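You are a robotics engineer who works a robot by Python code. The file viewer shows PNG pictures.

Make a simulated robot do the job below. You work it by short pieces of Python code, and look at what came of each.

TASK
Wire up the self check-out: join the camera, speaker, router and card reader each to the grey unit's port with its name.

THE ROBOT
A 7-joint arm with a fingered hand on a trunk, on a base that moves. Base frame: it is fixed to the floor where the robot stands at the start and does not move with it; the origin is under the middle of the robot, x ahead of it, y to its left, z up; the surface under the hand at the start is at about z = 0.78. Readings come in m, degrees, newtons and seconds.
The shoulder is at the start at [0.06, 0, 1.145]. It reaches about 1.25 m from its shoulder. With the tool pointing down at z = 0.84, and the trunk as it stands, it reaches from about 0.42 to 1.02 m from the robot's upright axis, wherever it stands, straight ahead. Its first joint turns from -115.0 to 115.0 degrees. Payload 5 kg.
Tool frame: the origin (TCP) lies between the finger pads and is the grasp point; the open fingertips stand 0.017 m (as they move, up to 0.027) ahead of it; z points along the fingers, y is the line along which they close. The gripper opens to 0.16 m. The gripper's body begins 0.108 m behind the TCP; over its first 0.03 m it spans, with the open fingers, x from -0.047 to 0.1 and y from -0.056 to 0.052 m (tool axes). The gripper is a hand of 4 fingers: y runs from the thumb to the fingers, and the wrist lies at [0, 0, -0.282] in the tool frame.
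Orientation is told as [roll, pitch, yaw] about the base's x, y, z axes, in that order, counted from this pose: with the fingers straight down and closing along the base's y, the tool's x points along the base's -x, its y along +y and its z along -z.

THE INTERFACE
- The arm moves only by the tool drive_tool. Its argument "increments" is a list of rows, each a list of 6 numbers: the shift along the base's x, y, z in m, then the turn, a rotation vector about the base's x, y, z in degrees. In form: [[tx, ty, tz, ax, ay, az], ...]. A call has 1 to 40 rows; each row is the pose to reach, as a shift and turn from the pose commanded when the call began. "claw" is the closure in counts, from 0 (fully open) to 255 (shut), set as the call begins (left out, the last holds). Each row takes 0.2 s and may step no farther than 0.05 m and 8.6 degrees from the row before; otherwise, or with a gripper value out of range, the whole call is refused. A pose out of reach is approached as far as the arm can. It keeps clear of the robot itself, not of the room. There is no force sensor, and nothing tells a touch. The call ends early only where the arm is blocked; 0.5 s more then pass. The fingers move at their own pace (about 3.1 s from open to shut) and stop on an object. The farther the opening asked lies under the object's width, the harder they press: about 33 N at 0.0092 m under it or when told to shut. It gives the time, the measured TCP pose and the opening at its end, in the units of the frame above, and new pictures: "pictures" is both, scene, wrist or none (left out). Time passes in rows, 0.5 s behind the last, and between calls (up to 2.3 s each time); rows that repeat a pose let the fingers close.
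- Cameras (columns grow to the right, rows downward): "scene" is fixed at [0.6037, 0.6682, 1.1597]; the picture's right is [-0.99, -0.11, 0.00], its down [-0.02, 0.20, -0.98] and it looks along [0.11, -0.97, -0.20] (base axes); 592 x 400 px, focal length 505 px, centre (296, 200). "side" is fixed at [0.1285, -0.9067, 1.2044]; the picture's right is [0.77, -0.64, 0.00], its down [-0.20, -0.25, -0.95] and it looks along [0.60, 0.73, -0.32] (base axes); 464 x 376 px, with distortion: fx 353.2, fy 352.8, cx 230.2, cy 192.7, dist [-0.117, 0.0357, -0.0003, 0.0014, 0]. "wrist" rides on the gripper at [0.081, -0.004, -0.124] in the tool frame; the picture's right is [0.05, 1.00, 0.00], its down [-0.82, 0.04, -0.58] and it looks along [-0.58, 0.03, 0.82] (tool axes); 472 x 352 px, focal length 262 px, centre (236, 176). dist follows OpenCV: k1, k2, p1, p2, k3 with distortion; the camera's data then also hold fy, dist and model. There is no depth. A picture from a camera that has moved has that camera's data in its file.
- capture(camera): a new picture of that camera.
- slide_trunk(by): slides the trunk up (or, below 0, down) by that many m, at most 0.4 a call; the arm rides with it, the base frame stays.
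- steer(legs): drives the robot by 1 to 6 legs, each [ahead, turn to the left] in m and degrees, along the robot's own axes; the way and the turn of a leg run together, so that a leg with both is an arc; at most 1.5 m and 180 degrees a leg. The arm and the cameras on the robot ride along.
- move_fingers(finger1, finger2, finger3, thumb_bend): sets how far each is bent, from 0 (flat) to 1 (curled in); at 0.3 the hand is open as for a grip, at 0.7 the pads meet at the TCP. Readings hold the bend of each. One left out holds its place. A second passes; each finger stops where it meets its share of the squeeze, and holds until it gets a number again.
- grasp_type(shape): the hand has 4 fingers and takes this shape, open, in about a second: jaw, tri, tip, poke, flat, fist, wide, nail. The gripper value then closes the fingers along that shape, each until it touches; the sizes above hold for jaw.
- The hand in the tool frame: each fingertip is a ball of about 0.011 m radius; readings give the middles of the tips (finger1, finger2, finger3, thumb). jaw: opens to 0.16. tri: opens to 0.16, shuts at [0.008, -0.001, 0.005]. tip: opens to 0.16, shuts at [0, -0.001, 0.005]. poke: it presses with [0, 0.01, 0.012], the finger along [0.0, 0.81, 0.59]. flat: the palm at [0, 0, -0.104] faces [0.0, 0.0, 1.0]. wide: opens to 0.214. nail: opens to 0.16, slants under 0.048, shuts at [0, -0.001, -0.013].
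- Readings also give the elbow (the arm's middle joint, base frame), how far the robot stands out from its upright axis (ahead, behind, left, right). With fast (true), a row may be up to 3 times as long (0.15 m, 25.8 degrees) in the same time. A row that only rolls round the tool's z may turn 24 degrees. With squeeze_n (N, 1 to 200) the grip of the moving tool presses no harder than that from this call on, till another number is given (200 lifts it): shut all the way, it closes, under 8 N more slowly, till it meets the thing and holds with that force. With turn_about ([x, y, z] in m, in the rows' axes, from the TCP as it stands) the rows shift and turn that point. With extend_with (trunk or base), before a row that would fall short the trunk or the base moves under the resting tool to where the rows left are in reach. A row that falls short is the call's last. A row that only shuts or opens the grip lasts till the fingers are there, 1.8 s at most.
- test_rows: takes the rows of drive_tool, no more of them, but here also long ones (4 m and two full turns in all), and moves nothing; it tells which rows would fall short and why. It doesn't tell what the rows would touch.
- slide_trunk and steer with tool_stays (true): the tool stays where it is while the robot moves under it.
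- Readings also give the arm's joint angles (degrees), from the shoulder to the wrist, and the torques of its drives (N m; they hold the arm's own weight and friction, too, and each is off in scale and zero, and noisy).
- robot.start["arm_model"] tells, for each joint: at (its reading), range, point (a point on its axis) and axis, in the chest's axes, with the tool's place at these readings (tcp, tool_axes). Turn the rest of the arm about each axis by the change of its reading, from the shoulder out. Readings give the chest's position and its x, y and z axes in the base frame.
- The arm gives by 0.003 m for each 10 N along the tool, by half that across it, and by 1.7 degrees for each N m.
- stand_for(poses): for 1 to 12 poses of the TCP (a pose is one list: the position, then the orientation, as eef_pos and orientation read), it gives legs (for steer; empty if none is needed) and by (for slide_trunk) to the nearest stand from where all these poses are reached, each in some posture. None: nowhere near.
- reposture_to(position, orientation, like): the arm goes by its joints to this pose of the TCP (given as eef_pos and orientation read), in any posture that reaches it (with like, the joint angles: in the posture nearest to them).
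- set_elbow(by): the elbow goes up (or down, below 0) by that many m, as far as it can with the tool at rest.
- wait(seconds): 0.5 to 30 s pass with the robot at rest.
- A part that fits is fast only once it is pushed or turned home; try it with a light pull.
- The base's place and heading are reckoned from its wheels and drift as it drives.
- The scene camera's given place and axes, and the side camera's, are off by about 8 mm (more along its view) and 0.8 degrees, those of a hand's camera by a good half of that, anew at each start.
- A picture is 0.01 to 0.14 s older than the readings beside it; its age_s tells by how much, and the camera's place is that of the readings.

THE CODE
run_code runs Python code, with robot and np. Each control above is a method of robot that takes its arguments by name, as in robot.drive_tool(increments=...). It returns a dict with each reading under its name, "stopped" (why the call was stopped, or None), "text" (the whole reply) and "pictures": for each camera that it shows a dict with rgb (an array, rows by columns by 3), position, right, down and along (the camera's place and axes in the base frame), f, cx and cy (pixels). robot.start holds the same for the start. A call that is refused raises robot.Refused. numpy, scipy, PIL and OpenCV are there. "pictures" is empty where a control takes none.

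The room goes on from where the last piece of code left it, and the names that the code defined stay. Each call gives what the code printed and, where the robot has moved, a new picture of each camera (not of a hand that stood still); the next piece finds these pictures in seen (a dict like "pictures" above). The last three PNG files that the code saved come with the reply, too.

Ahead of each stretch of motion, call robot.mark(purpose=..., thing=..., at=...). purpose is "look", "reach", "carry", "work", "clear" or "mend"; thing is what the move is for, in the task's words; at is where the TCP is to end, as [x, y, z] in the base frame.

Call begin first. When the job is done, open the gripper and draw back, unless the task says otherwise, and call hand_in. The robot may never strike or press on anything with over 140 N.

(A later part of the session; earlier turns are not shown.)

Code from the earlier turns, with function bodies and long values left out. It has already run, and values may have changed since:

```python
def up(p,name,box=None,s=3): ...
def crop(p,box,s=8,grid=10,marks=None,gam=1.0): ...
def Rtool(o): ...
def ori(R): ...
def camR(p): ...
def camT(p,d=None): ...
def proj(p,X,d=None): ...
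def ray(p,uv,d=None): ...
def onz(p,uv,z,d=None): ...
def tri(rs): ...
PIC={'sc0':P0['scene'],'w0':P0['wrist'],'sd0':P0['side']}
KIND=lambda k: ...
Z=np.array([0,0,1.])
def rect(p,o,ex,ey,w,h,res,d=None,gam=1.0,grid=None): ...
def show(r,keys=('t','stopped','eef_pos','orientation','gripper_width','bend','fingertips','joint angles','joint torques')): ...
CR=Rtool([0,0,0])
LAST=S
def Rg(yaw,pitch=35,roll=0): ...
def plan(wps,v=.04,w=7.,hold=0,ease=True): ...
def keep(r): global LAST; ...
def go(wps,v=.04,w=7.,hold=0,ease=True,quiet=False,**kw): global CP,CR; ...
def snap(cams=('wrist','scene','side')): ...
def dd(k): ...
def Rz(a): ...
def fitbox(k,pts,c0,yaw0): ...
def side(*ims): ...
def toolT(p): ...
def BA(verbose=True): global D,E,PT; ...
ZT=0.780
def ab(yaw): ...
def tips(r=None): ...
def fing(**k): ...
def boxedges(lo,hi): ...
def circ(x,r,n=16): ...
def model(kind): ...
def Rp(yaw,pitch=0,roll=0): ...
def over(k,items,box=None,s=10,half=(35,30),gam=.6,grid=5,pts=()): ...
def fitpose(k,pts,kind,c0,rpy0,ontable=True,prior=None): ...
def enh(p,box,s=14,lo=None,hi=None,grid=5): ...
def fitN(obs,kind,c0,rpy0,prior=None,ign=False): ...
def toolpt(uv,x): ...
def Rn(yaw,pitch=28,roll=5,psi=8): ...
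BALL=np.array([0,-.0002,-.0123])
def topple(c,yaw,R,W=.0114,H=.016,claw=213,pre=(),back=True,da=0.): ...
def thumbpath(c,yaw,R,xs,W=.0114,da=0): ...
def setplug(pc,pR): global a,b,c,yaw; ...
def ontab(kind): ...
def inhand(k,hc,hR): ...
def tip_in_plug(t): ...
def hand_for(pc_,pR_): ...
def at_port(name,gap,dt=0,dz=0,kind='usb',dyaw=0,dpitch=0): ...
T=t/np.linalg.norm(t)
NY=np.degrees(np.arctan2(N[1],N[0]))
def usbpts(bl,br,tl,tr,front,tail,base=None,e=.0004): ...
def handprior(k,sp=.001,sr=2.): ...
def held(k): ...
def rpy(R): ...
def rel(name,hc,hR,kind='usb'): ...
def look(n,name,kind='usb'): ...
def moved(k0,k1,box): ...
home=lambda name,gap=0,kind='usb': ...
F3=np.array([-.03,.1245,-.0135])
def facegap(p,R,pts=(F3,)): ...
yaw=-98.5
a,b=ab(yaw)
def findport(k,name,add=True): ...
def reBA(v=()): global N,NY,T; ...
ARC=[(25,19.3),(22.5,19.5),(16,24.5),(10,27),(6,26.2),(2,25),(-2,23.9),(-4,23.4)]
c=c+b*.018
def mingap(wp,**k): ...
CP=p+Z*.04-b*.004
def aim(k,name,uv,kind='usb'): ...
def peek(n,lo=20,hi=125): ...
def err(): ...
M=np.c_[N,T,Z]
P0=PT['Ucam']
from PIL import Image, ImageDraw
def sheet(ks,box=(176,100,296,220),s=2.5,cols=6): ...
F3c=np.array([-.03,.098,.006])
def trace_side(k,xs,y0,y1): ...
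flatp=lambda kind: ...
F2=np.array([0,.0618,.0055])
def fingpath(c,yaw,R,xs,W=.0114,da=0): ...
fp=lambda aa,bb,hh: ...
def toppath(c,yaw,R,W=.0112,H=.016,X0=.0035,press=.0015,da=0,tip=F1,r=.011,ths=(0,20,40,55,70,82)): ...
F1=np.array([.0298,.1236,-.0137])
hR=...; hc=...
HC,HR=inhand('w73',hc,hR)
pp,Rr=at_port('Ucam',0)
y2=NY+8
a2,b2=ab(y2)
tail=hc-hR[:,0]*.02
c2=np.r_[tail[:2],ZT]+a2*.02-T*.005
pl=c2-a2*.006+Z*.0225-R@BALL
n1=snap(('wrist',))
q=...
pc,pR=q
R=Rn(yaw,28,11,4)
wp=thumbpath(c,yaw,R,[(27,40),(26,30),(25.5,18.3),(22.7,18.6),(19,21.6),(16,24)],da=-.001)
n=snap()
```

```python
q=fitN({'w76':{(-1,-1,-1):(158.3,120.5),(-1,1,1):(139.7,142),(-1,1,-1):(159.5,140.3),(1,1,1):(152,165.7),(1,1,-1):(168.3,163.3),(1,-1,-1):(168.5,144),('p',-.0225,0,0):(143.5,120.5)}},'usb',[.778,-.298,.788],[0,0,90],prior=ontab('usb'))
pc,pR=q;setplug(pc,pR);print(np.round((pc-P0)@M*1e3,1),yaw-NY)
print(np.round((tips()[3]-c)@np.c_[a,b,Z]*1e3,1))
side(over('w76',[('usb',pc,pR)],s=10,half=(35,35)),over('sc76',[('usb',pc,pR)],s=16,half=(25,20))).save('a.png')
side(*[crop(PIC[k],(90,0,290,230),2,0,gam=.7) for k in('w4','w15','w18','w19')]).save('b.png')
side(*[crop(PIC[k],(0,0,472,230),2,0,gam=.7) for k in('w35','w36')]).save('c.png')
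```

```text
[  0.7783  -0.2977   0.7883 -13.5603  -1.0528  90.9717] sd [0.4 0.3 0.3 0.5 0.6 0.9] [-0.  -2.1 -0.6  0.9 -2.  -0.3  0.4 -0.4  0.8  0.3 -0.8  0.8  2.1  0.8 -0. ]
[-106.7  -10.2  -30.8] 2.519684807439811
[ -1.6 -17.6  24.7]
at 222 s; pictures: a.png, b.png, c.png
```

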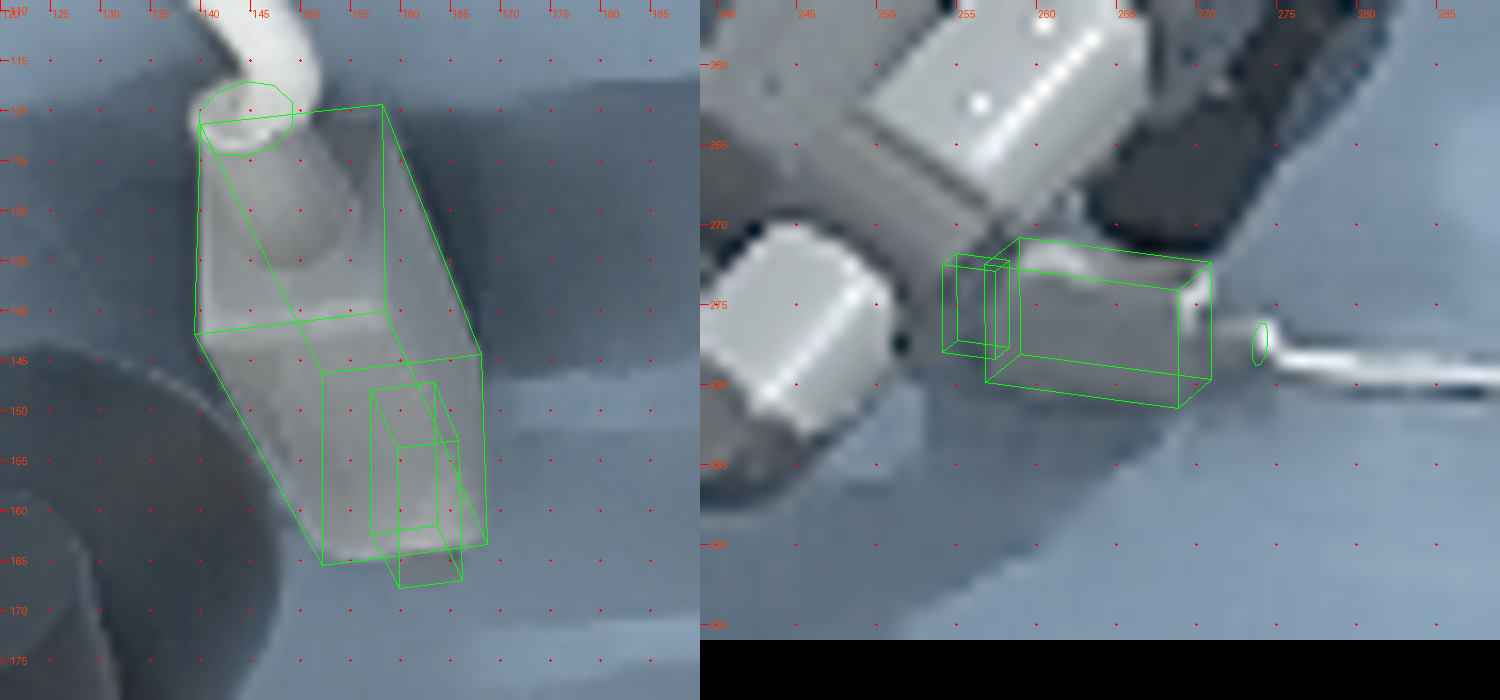

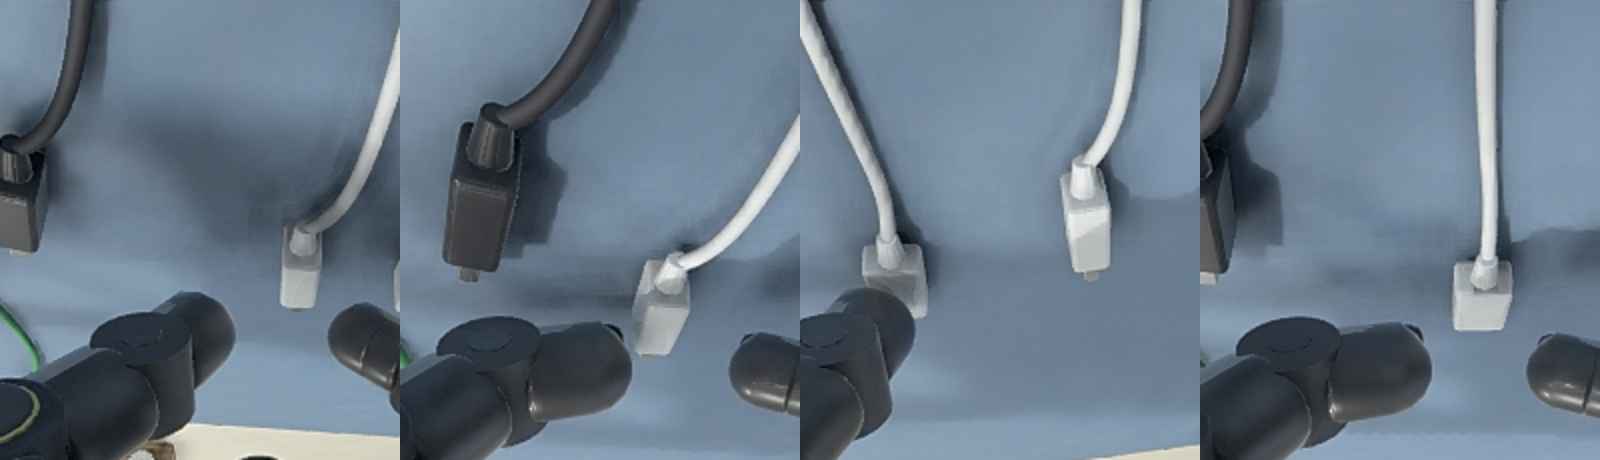

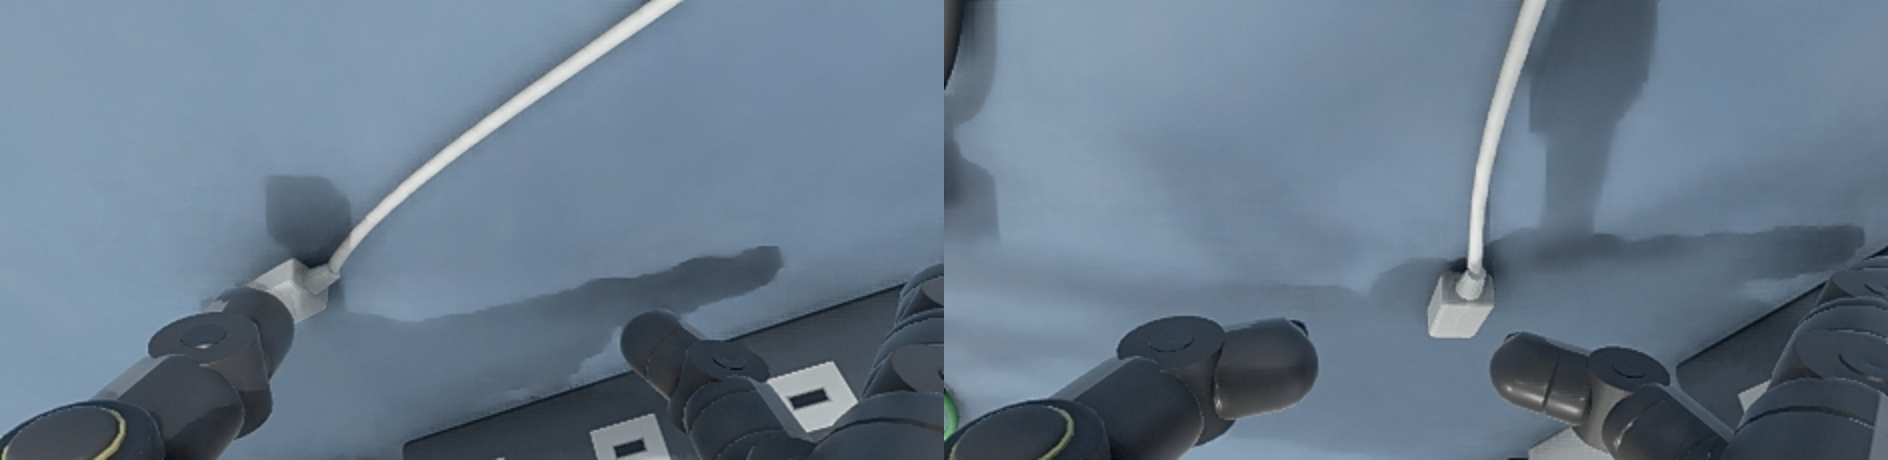

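```python
R=Rn(yaw,28,0,2)
wp=toppath(c,yaw,R,da=-.002,press=.0038,X0=.006,tip=F1,ths=(0,15,30,45,60,72,84))
print([np.round((w[0]+R@F1-c)@np.c_[a,b,Z]*1e3,1) for w in wp],facegap(*wp[0],(F3,[0,.024,-.012],[0,-.026,-.013])))
above=(wp[0][0]+Z*.012,R)
robot.mark(purpose='mend',thing='white camera cable plug',at=wp[-1][0].tolist())
r=go([(CP+Z*.016-b*.004,CR),((CP+above[0])/2+Z*.016,R),above],v=[.012,.03,.02],claw=212,hold=1,quiet=True)
print(np.round((tips()-c)@np.c_[a,b,Z]*1e3,1)[0],LAST['fingertips'][0],err())
r=go([wp[0]],v=.004,hold=1,quiet=True)
print(np.round((tips()-c)@np.c_[a,b,Z]*1e3,1)[0],LAST['fingertips'][0],err())
n1=snap()
r=go(wp[1:3],v=.003,quiet=True)
print(np.round((tips()-c)@np.c_[a,b,Z]*1e3,1)[0],LAST['fingertips'][0],err())
n=snap()
side(over('w%d'%n1,[('usb',pc,pR)],box=(372,60,472,170),s=6),over('w%d'%n,[('usb',pc,pR)],box=(372,60,472,170),s=6),over('sc%d'%n,[('usb',pc,pR)],s=14,half=(18,18),pts=[tips()[0]])).save('a.png')
```

```text
[array([-2. , -0.4, 23.2]), array([-2. ,  4. , 24.6]), array([-2. ,  8.9, 25.5]), array([-2. , 14. , 25.2]), array([-2. , 18.9, 23.7]), array([-2. , 22.4, 21.6]), array([-2. , 25.4, 18.8])] [0.056, 0.074, 0.07]
short by N,T,Z [-1.  -0.7 -0.8]
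[-1.6 -0.3 37. ] [0.0299, 0.123, -0.0151] None
short by N,T,Z [ 0.5  0.  -0.3]
[-3.5  1.9 26. ] [0.0299, 0.1259, -0.0161] None
snap 77
short by N,T,Z [-0.4 -1.1 -0.8]
[-1.5 10.1 27.4] [0.0293, 0.1238, -0.0137] None
snap 78
at 228 s; pictures: scene, wrist, side, a.png
```

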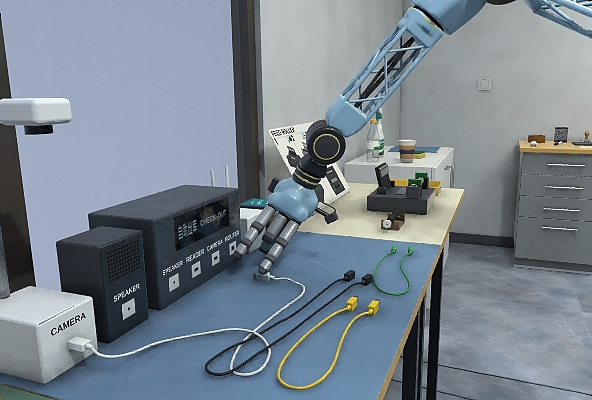

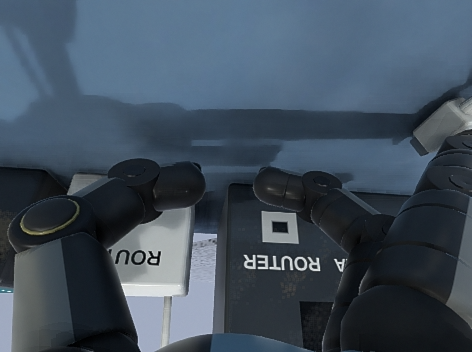

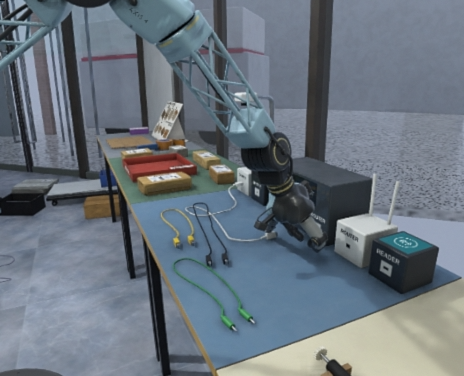

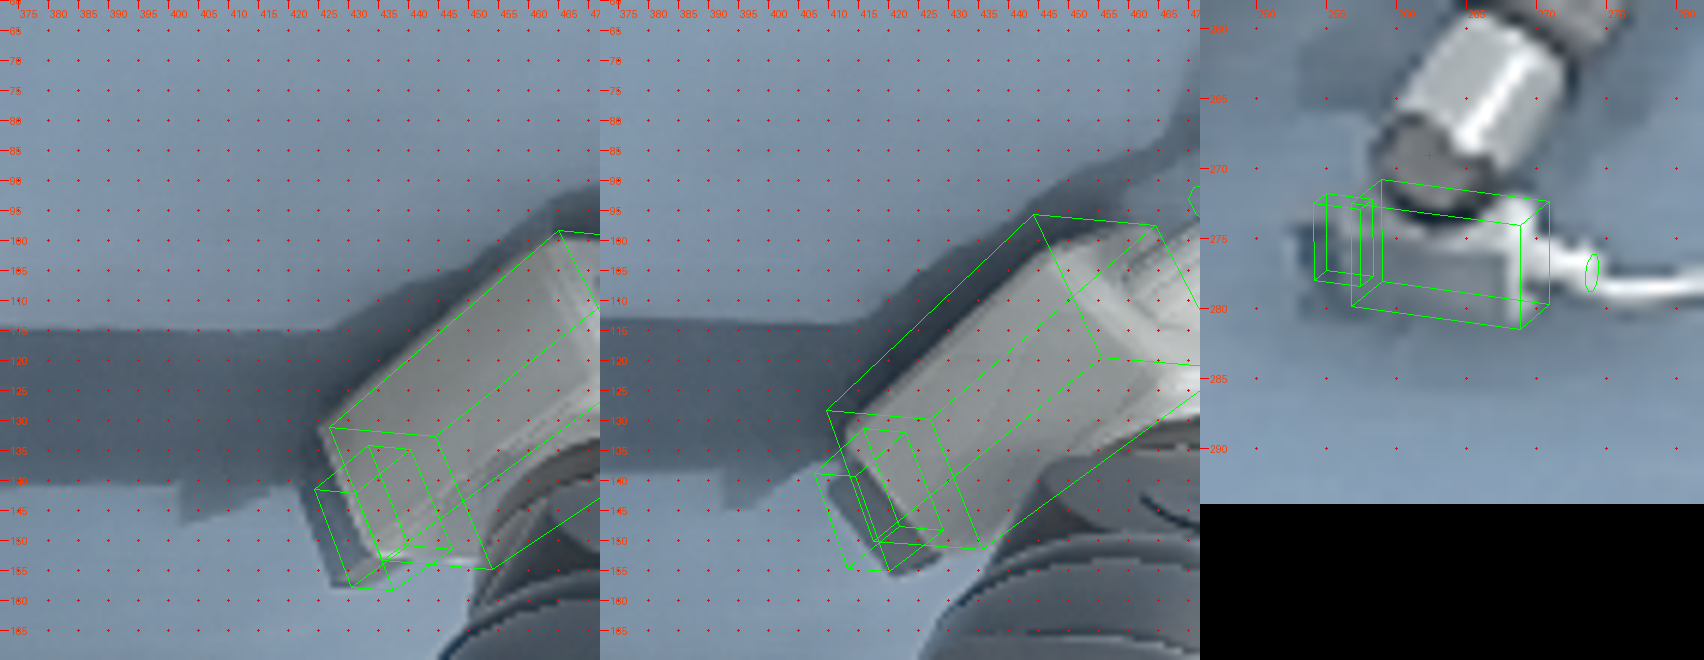

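```python
f1p=lambda x,h:(c-a*.002+b*(.0056-x*1e-3)+Z*h*1e-3-R@F1,R)
r=go([f1p(-4,23.3),f1p(-7.5,22.3),f1p(-11.5,21.5)],v=.0025,quiet=True)
print(np.round((tips()-c)@np.c_[a,b,Z]*1e3,1)[0],LAST['fingertips'][0],err())
n=snap()
side(over('w%d'%n,[('usb',pc,pR)],box=(372,60,472,170),s=6),over('sc%d'%n,[('usb',pc,pR)],s=14,half=(18,18),pts=[tips()[0]]),over('sd%d'%n,[('usb',pc,pR)],s=16,half=(18,18))).save('a.png')
```

```text
short by N,T,Z [-0.6 -0.1  0.2]
[-3.9 21.9 26.6] [0.0295, 0.1285, -0.0193] None
snap 79
at 229 s; pictures: scene, wrist, side, a.png
```

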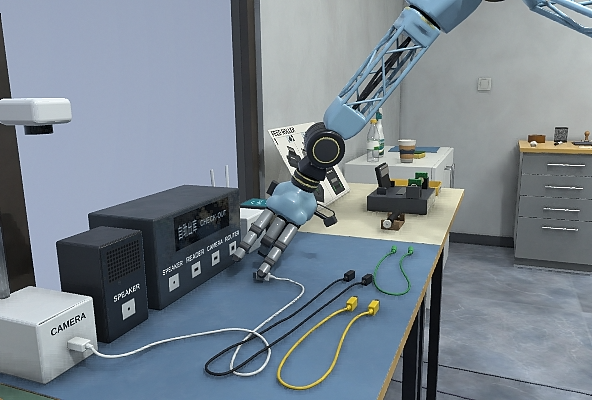

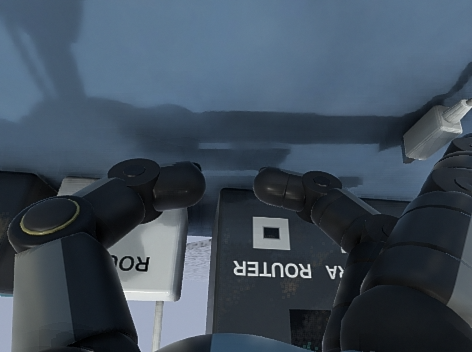

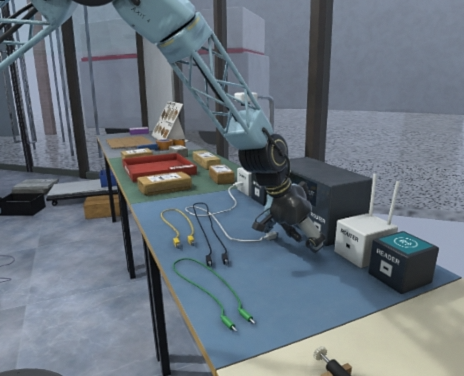

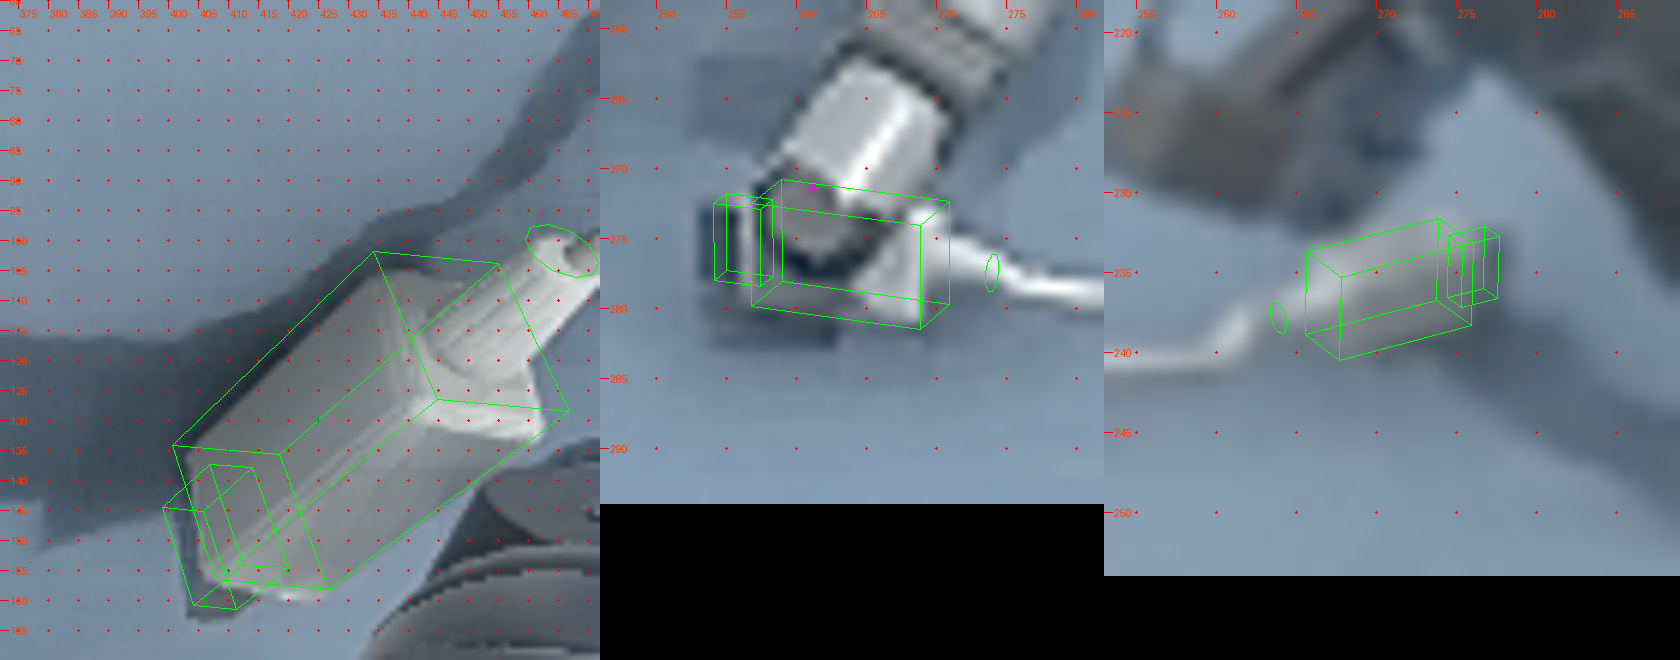

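```python
def topv(k,c_,y_,z=.005,w=.16,h=.08,res=.0002):
    a_,b_=ab(y_);return Image.fromarray(rect(PIC[k],np.r_[c_[:2],ZT+z]-a_*.045,a_,-b_,w,h,res,dd(k),gam=.7,grid=.01))
ims=[topv('w57',[.7693,-.2839],-50.7),topv('w71',[.7614,-.313],-62.2),topv('w75',[.7755,-.3037],-20),topv('w76',[.7783,-.2977],-13.6)]
o=Image.new('RGB',(1600,800))
for i,im in enumerate(ims):o.paste(im,(i%2*800,i//2*400))
o.save('a.png')
side(crop(PIC['sd79'],(225,222,285,252),14,5,gam=.7),crop(PIC['sc79'],(250,262,312,300),14,5,gam=.7)).save('b.png')
```

```text
at 229 s; pictures: a.png, b.png
```

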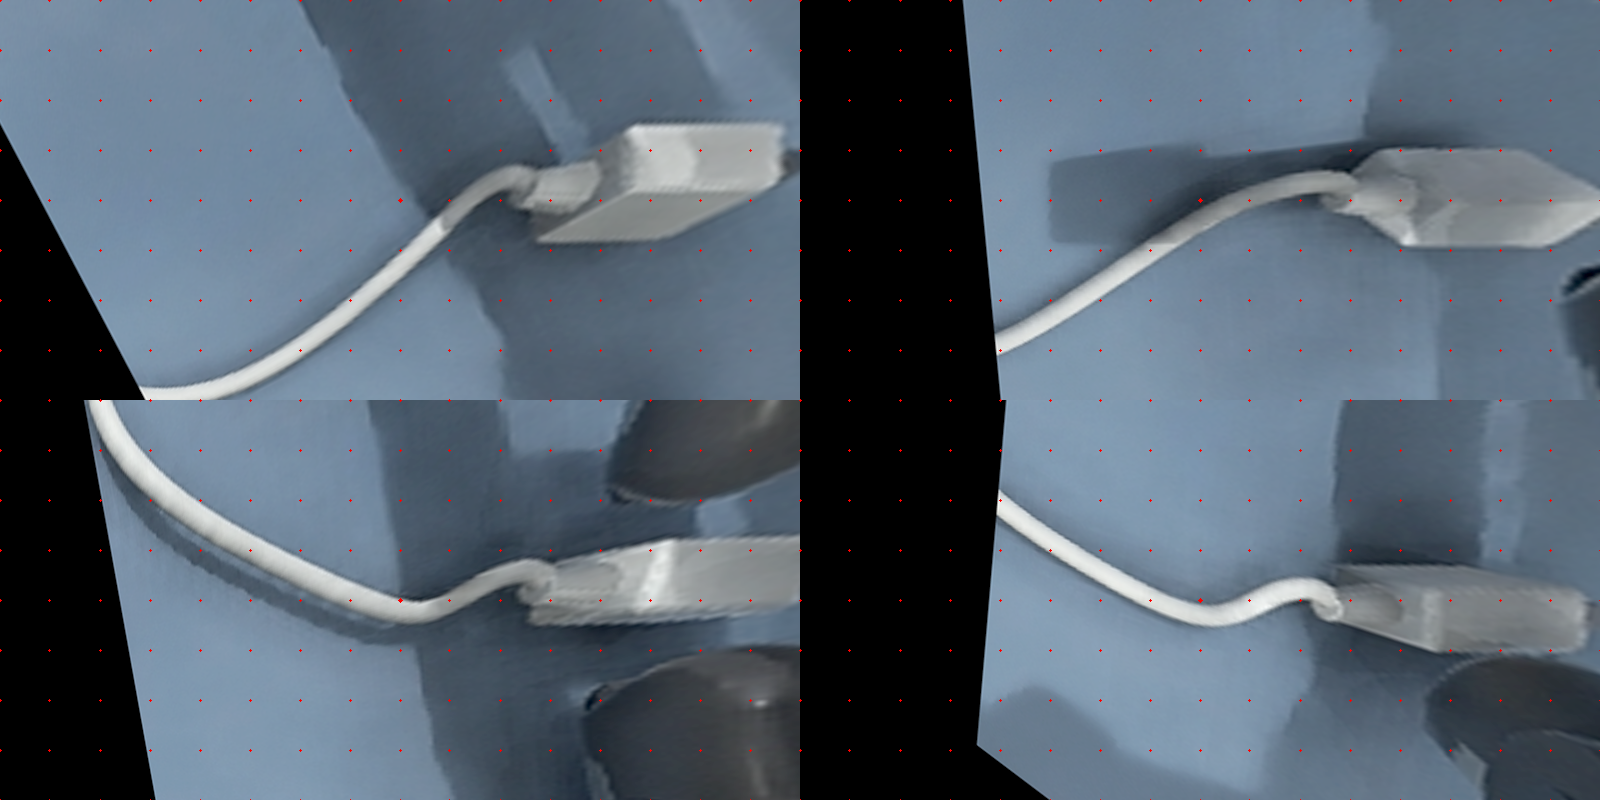

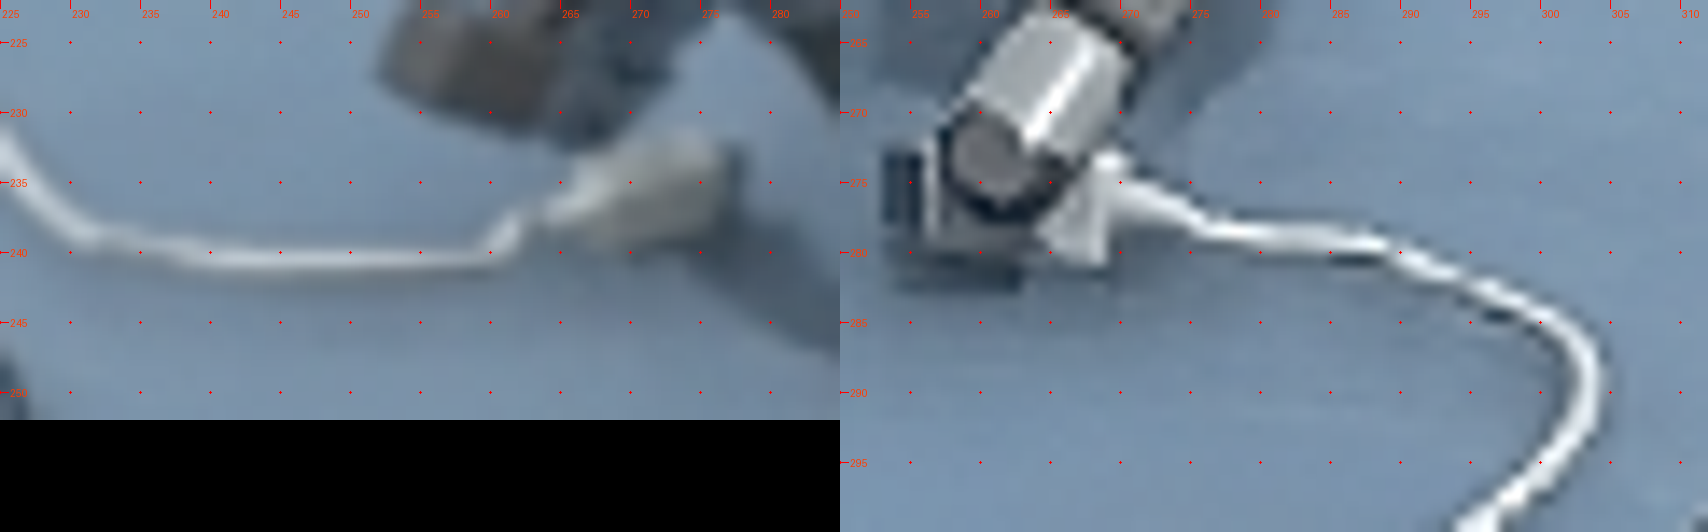

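```python
R=Rn(yaw,28,-.5,2)
wp=fingpath(c,yaw,R,[(27,40),(26,30),(24.5,18.6),(21.5,18.8),(17.5,21.5),(13,23.5),(8,24.3)],da=-.002)
robot.mark(purpose='mend',thing='white camera cable plug',at=(wp[-1][0]-b*.03).tolist())
r=go([(CP+Z*.024,CR)],v=.012,ease=False,quiet=True)
r=go([wp[0]],v=.015,claw=92,hold=2,quiet=True)
n0=snap()
r=go(wp[1:],v=[.008,.006,.003,.003,.003,.003])
n=snap()
side(over('w%d'%n0,[('usb',pc,pR)],s=7,half=(35,40)),crop(PIC['w%d'%n],(270,105,370,195),8,5,gam=.6),crop(PIC['sd%d'%n],(255,220,295,255),14,5,gam=.6)).save('a.png')
```

```text
snap 80
{'t': 235.4, 'stopped': None, 'eef_pos': [0.763, -0.3557, 0.8104], 'orientation': [-0.7, -27.9, -11.2], 'gripper_width': 0.1004, 'bend': [0.02, 0.44, 0.02, 0.46], 'fingertips': [[0.0304, 0.1233, -0.0125], [0.0001, 0.0621, 0.0068], [-0.0292, 0.1241, -0.0154], [0.0002, -0.0631, 0.0056]], 'joint angles': [42.2, 49.9, 16.6, 103.0, -55.1, 3.3, -58.5], 'joint torques': [0.21, -44.66, -0.69, -10.81, -0.04, -1.31, -0.44]}
rows 11 err mm [ 1.  -0.7  0.7] deg [-0.1   0.12  0.03]
snap 81
at 236 s; pictures: scene, wrist, side, a.png
```

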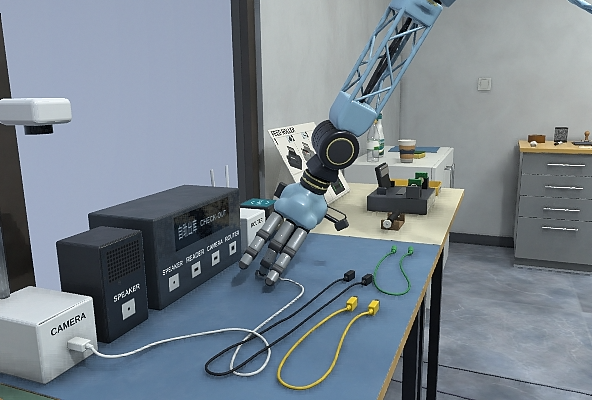

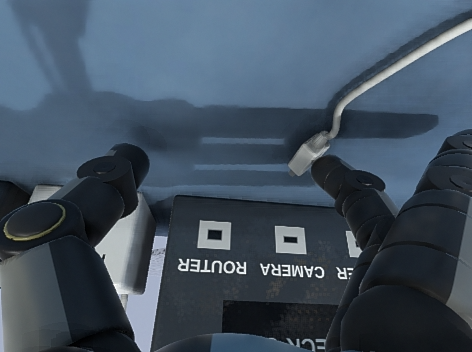

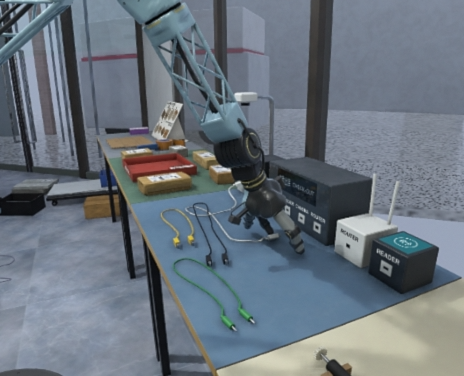

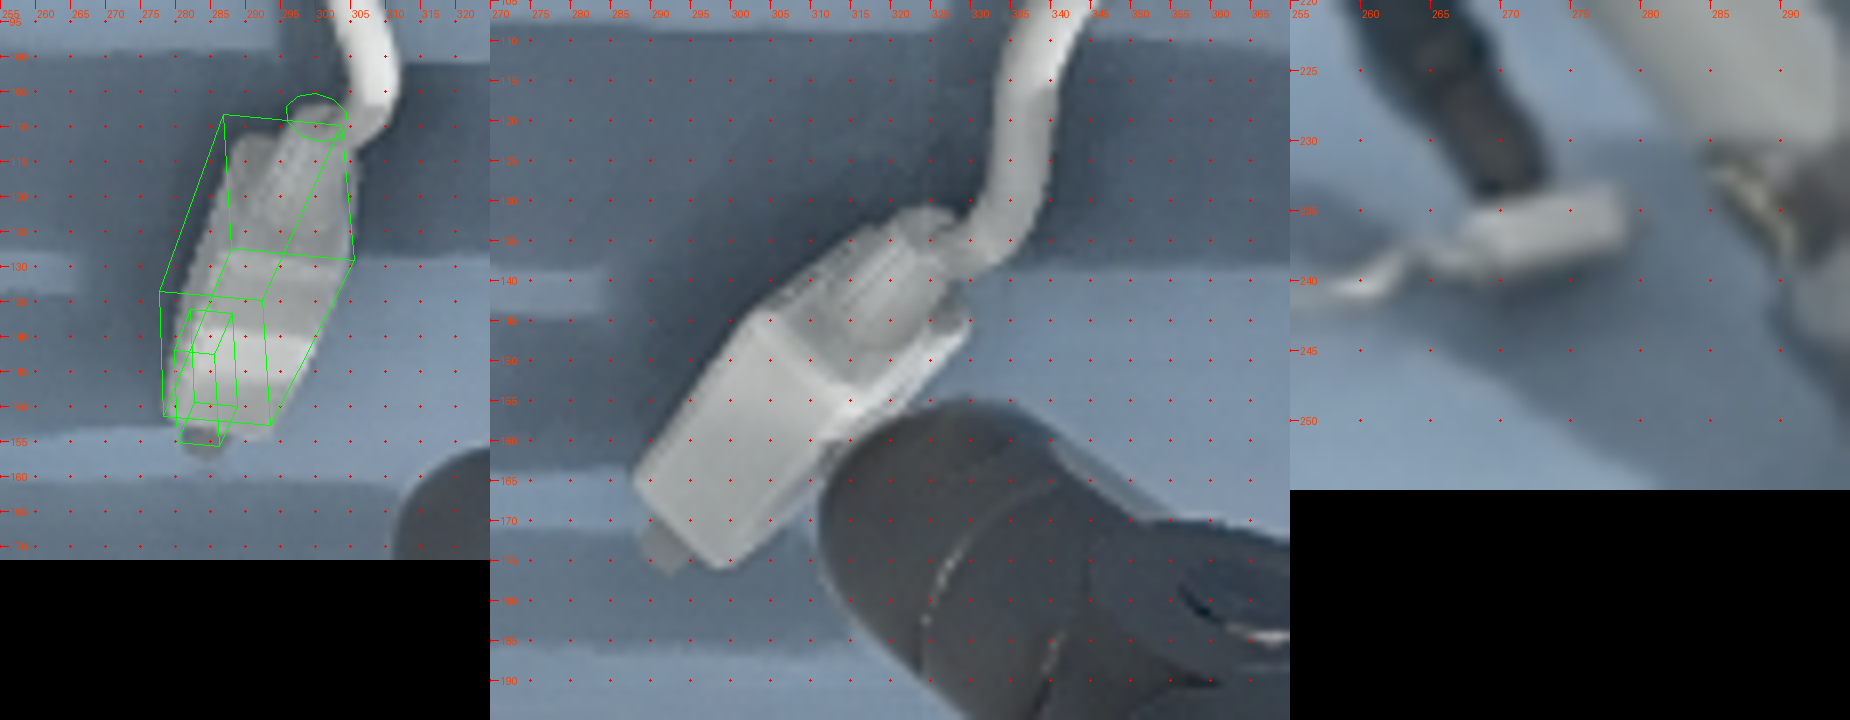

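```python
q=fitN({'w81':{(-1,-1,-1):(302.3,143.5),(-1,-1,1):(315.7,156.5),(-1,1,1):(330.5,146),(1,-1,-1):(287.3,165.7),(1,-1,1):(299,177),('p',-.0225,0,0):(325,134.3)}},'usb',[.775,-.31,.789],[-18,0,-45],prior=ontab('usb'))
pc,pR=q;setplug(pc,pR);print(np.round((pc-P0)@M*1e3,1),yaw-NY)
print(np.round((tips()[1]-c)@np.c_[a,b,Z]*1e3,1),np.round((tips()[1]-pc)@pR*1e3,1))
f2p=lambda aa,bb,hh:(c+a*aa*1e-3+b*bb*1e-3+Z*hh*1e-3-R@F2,R)
t0=(tips()[1]-c)@np.c_[a,b,Z]*1e3
r=go([f2p(t0[0],t0[1]-5,23),f2p(t0[0],t0[1]-11,21.7),f2p(t0[0]-1,t0[1]-17,21)],v=.003,hold=1)
n=snap()
side(over('w81',[('usb',pc,pR)],s=7,half=(35,40)),crop(PIC['w%d'%n],(270,85,400,195),7,10,gam=.6)).save('a.png')
```

```text
[  0.7794  -0.305    0.79   -19.5008  -2.3997 -40.6187] sd [0.5 0.2 0.3 0.7 0.8 1.2] [ 1.2 -0.4 -0.1 -0.7  1.9 -2.   0.2  0.2 -1.5  0.9 -1.7  2.1 -0.1]
[-103.6  -16.9  -29.1] -3.42082880729604
[-4.1  8.6 23.7] [-3.5 -2.5 16.1]
{'t': 237.6, 'stopped': None, 'eef_pos': [0.7576, -0.3705, 0.8068], 'orientation': [-0.5, -27.9, -11.2], 'gripper_width': 0.1016, 'bend': [0.02, 0.45, 0.02, 0.44], 'fingertips': [[0.0304, 0.1233, -0.0125], [-0.0001, 0.0623, 0.0057], [-0.0292, 0.1241, -0.0154], [0.0002, -0.0631, 0.0056]], 'joint angles': [45.3, 50.9, 18.9, 102.3, -55.8, 4.3, -60.2], 'joint torques': [1.15, -43.8, -1.4, -11.39, -0.15, -1.09, -0.5]}
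rows 9 err mm [0.7 0.7 0.4] deg [0.08 0.09 0.13]
snap 82
at 238 s; pictures: scene, wrist, side, a.png
```

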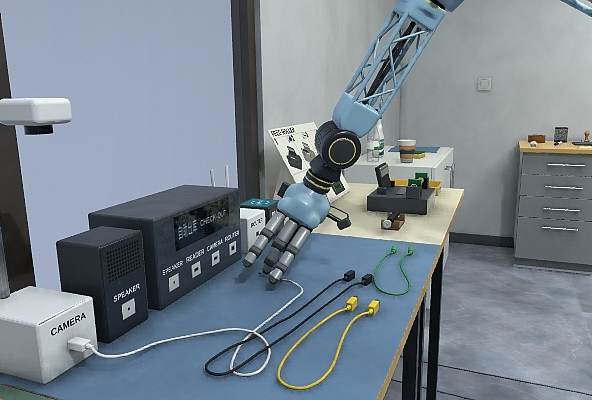

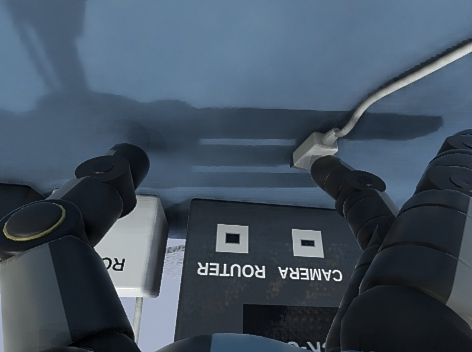

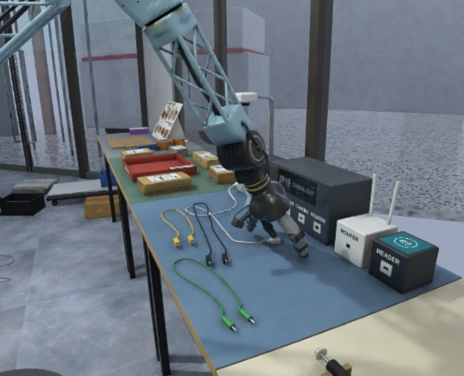

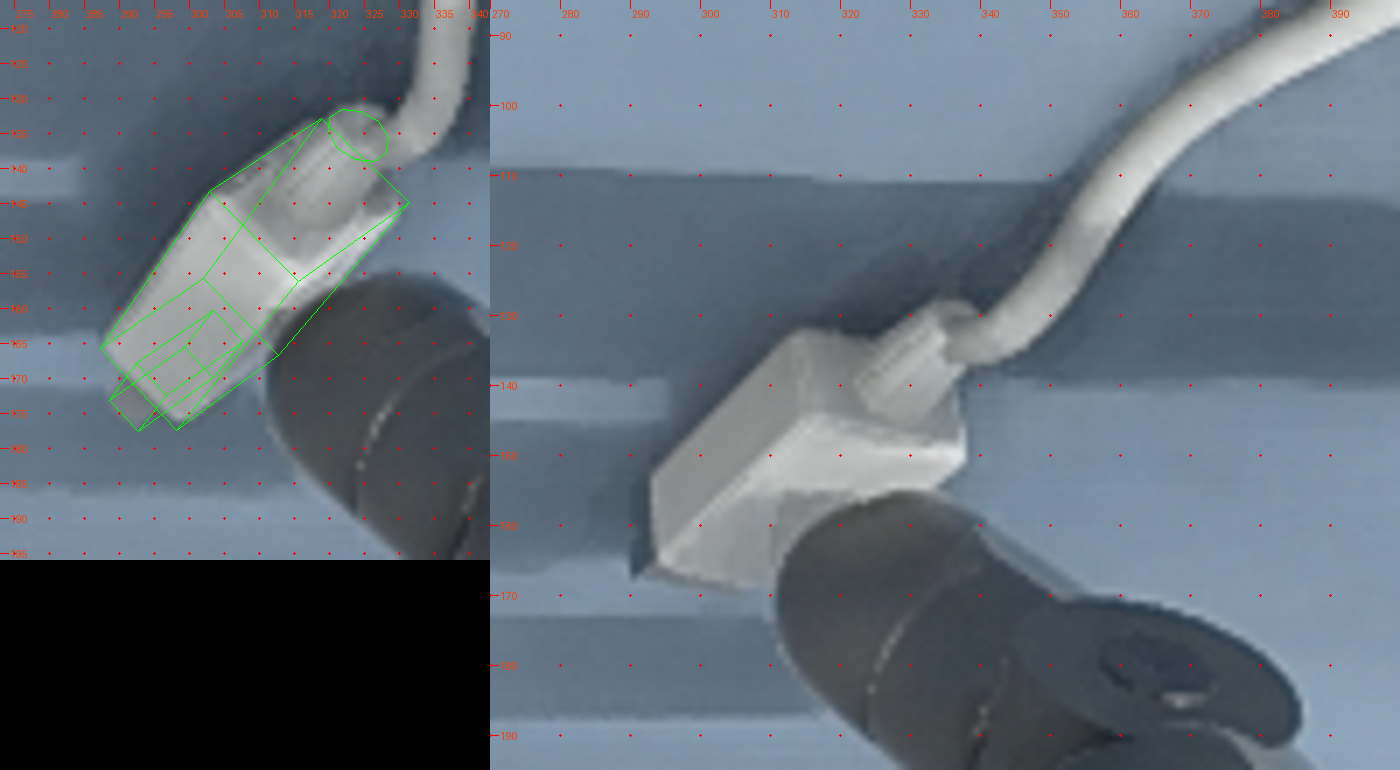

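```python
r=go([(CP-Z*.0015-b*.004,R),(CP-Z*.0015-b*.032-a*.003,R)],v=[.003,.006],hold=2,quiet=True)
n0=snap()
r=go([(CP+Z*.014,R)],v=.003,ease=False)
n=snap()
side(crop(PIC['w%d'%n0],(270,85,400,195),7,10,gam=.6),crop(PIC['w%d'%n],(270,70,400,180),7,10,gam=.6)).save('a.png')
```

```text
snap 83
{'t': 241.4, 'stopped': None, 'eef_pos': [0.7429, -0.4016, 0.8191], 'orientation': [-0.8, -27.9, -11.2], 'gripper_width': 0.1012, 'bend': [0.02, 0.45, 0.02, 0.46], 'fingertips': [[0.0304, 0.1233, -0.0125], [-0.001, 0.0609, 0.0079], [-0.0292, 0.1241, -0.0154], [0.0002, -0.0631, 0.0056]], 'joint angles': [51.6, 51.1, 23.8, 101.9, -56.5, 7.1, -63.9], 'joint torques': [1.0, -44.61, 1.7, -11.14, 0.08, -1.23, -0.43]}
rows 5 err mm [-0.5 -1.2  0.2] deg [-0.18  0.14 -0.02]
snap 84
at 241 s; pictures: scene, wrist, side, a.png
```

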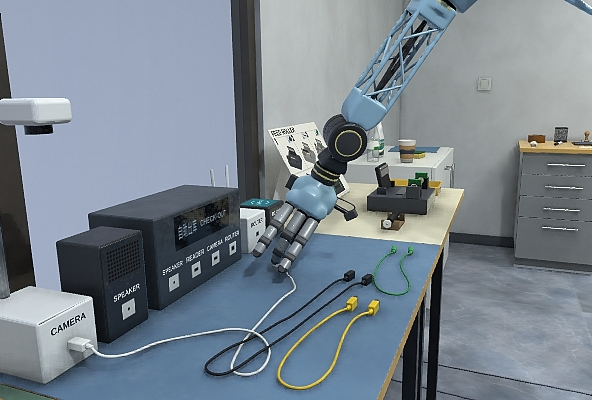

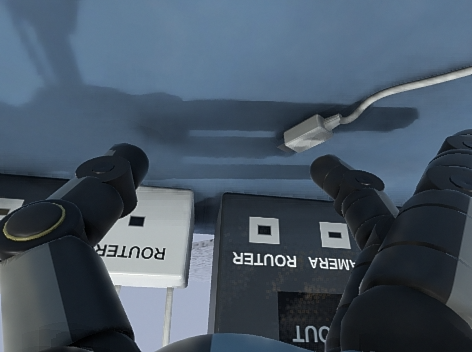

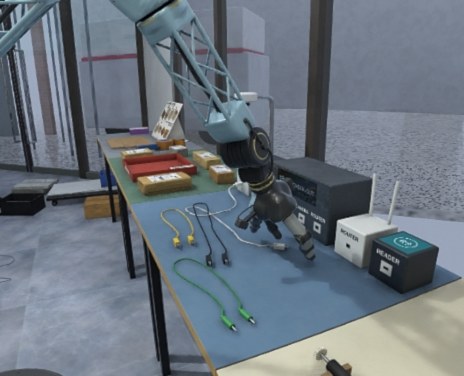

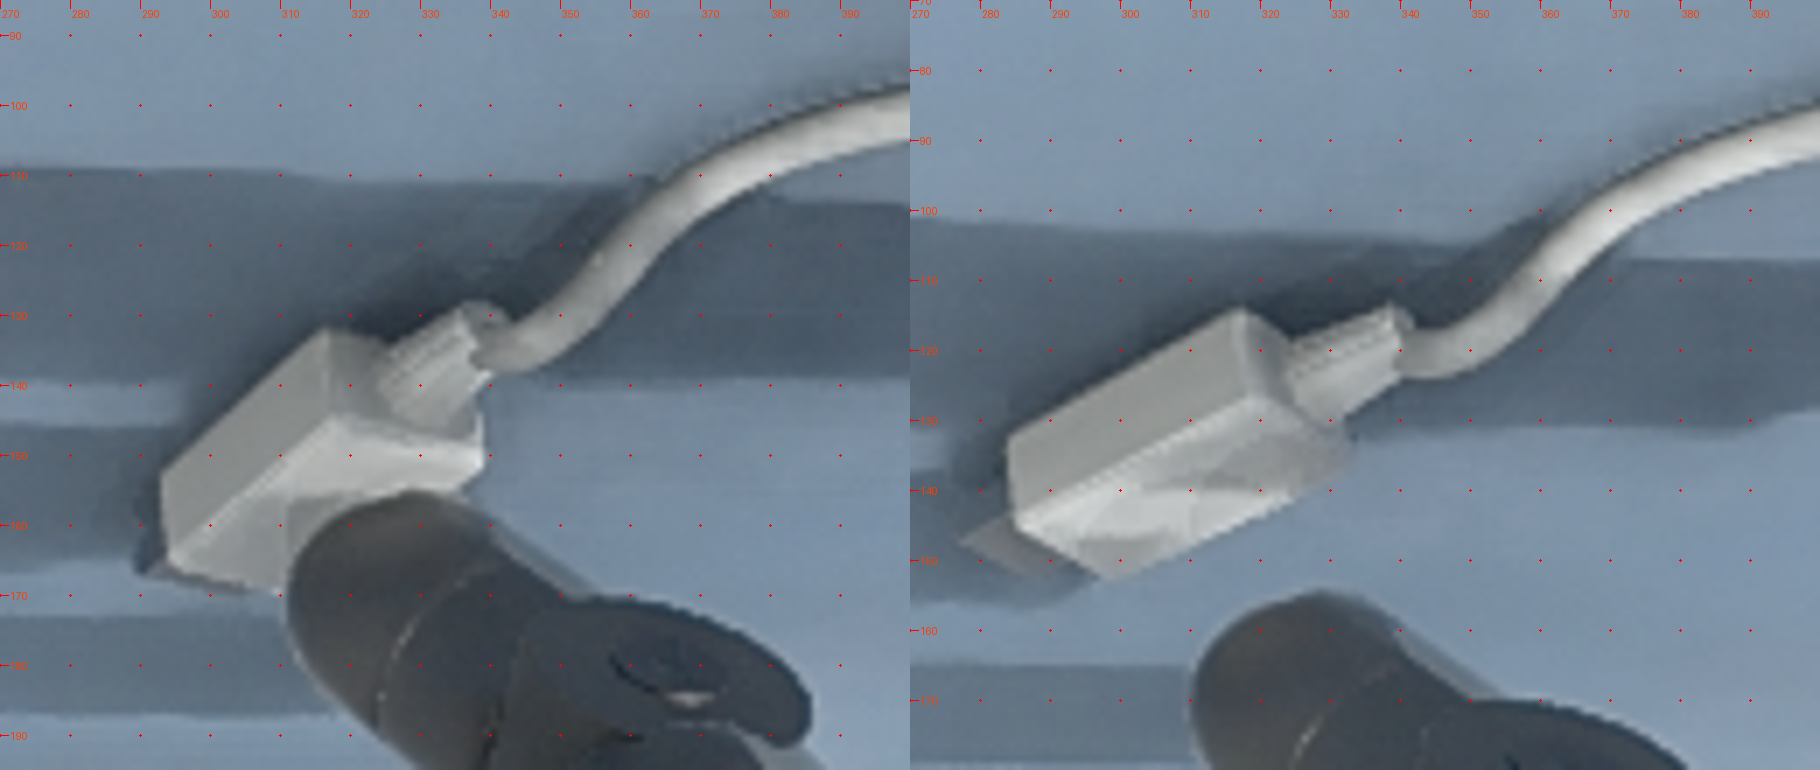

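```python
for k in ['w10','w11','w12','w13','w19','w20','w21','w22','w37','w38','w39','w40','w41','w42','w72']:
    Rt,pt=toolT(PIC[k]);print(k,'tcp h',round((pt[2]-ZT)*1e3,1),'ball h',round(((pt+Rt@BALL)[2]-ZT)*1e3,1),np.round(ori(Rt),1))
o=Image.new('RGB',(1800,1200))
for i,k in enumerate(['w20','w21','w22','w26','w40','w41','w42','w44']):
    im=crop(PIC[k],(200,135,256,210),8,5,gam=.65);ImageDraw.Draw(im).text((200,20),k,fill=(255,255,0));o.paste(im,(i%4*450,i//4*600))
o.save('a.png')
q=fitN({'w84':{(-1,-1,-1):(317.5,113.5),(-1,-1,1):(319,126.3),(1,-1,-1):(283.7,133),(1,-1,1):(284.8,145.3),(1,1,1):(298.5,153.3),(-1,1,1):(333.5,135),('p',-.0225,0,0):(340,118)}},'usb',[.77,-.34,.786],[-45,0,0],prior=ontab('usb'))
pc,pR=q;setplug(pc,pR);print(np.round((pc-P0)@M*1e3,1),yaw-NY)
over('w84',[('usb',pc,pR)],s=8,half=(45,35)).save('b.png')
```

```text
w10 tcp h 18.9 ball h 29.2 [  -0.2  -33.1 -108.1]
w11 tcp h 21.1 ball h 31.4 [  -0.8  -33.2 -107.7]
w12 tcp h 38.2 ball h 48.5 [  -0.2  -33.1 -108.1]
w13 tcp h 38.2 ball h 48.5 [  -0.2  -33.1 -108.1]
w19 tcp h 24.1 ball h 34.9 [   5.8  -27.8 -106.1]
w20 tcp h 5.2 ball h 16.0 [   6.4  -27.7 -100.5]
w21 tcp h 7.3 ball h 18.1 [   6.3  -27.7 -100.5]
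w22 tcp h 30.7 ball h 41.5 [   5.5  -27.8 -100.1]
w37 tcp h 4.8 ball h 15.5 [  5.8 -29.  -87.8]
w38 tcp h 3.8 ball h 14.5 [  6.  -29.  -87.9]
w39 tcp h 3.0 ball h 13.6 [  5.6 -29.1 -87.8]
w40 tcp h 10.5 ball h 21.3 [  5.6 -28.2 -90.6]
w41 tcp h 6.7 ball h 17.5 [  5.6 -28.2 -90.6]
w42 tcp h 50.0 ball h 60.8 [  5.6 -28.1 -90.6]
w72 tcp h 7.3 ball h 18.2 [  4.2 -27.7 -61.2]
[  0.7515  -0.3522   0.7861 -50.0268  -0.9244  -2.9762] sd [0.5 0.2 0.3 0.7 0.7 1.3] [-0.8 -2.6  1.8  1.1 -1.1 -2.1 -0.1  0.8  1.5  0.6  1.   3.5 -2.3 -0.8 -0.5]
[-117.3  -69.9  -33. ] -33.946769018281515
at 241 s; pictures: a.png, b.png
```

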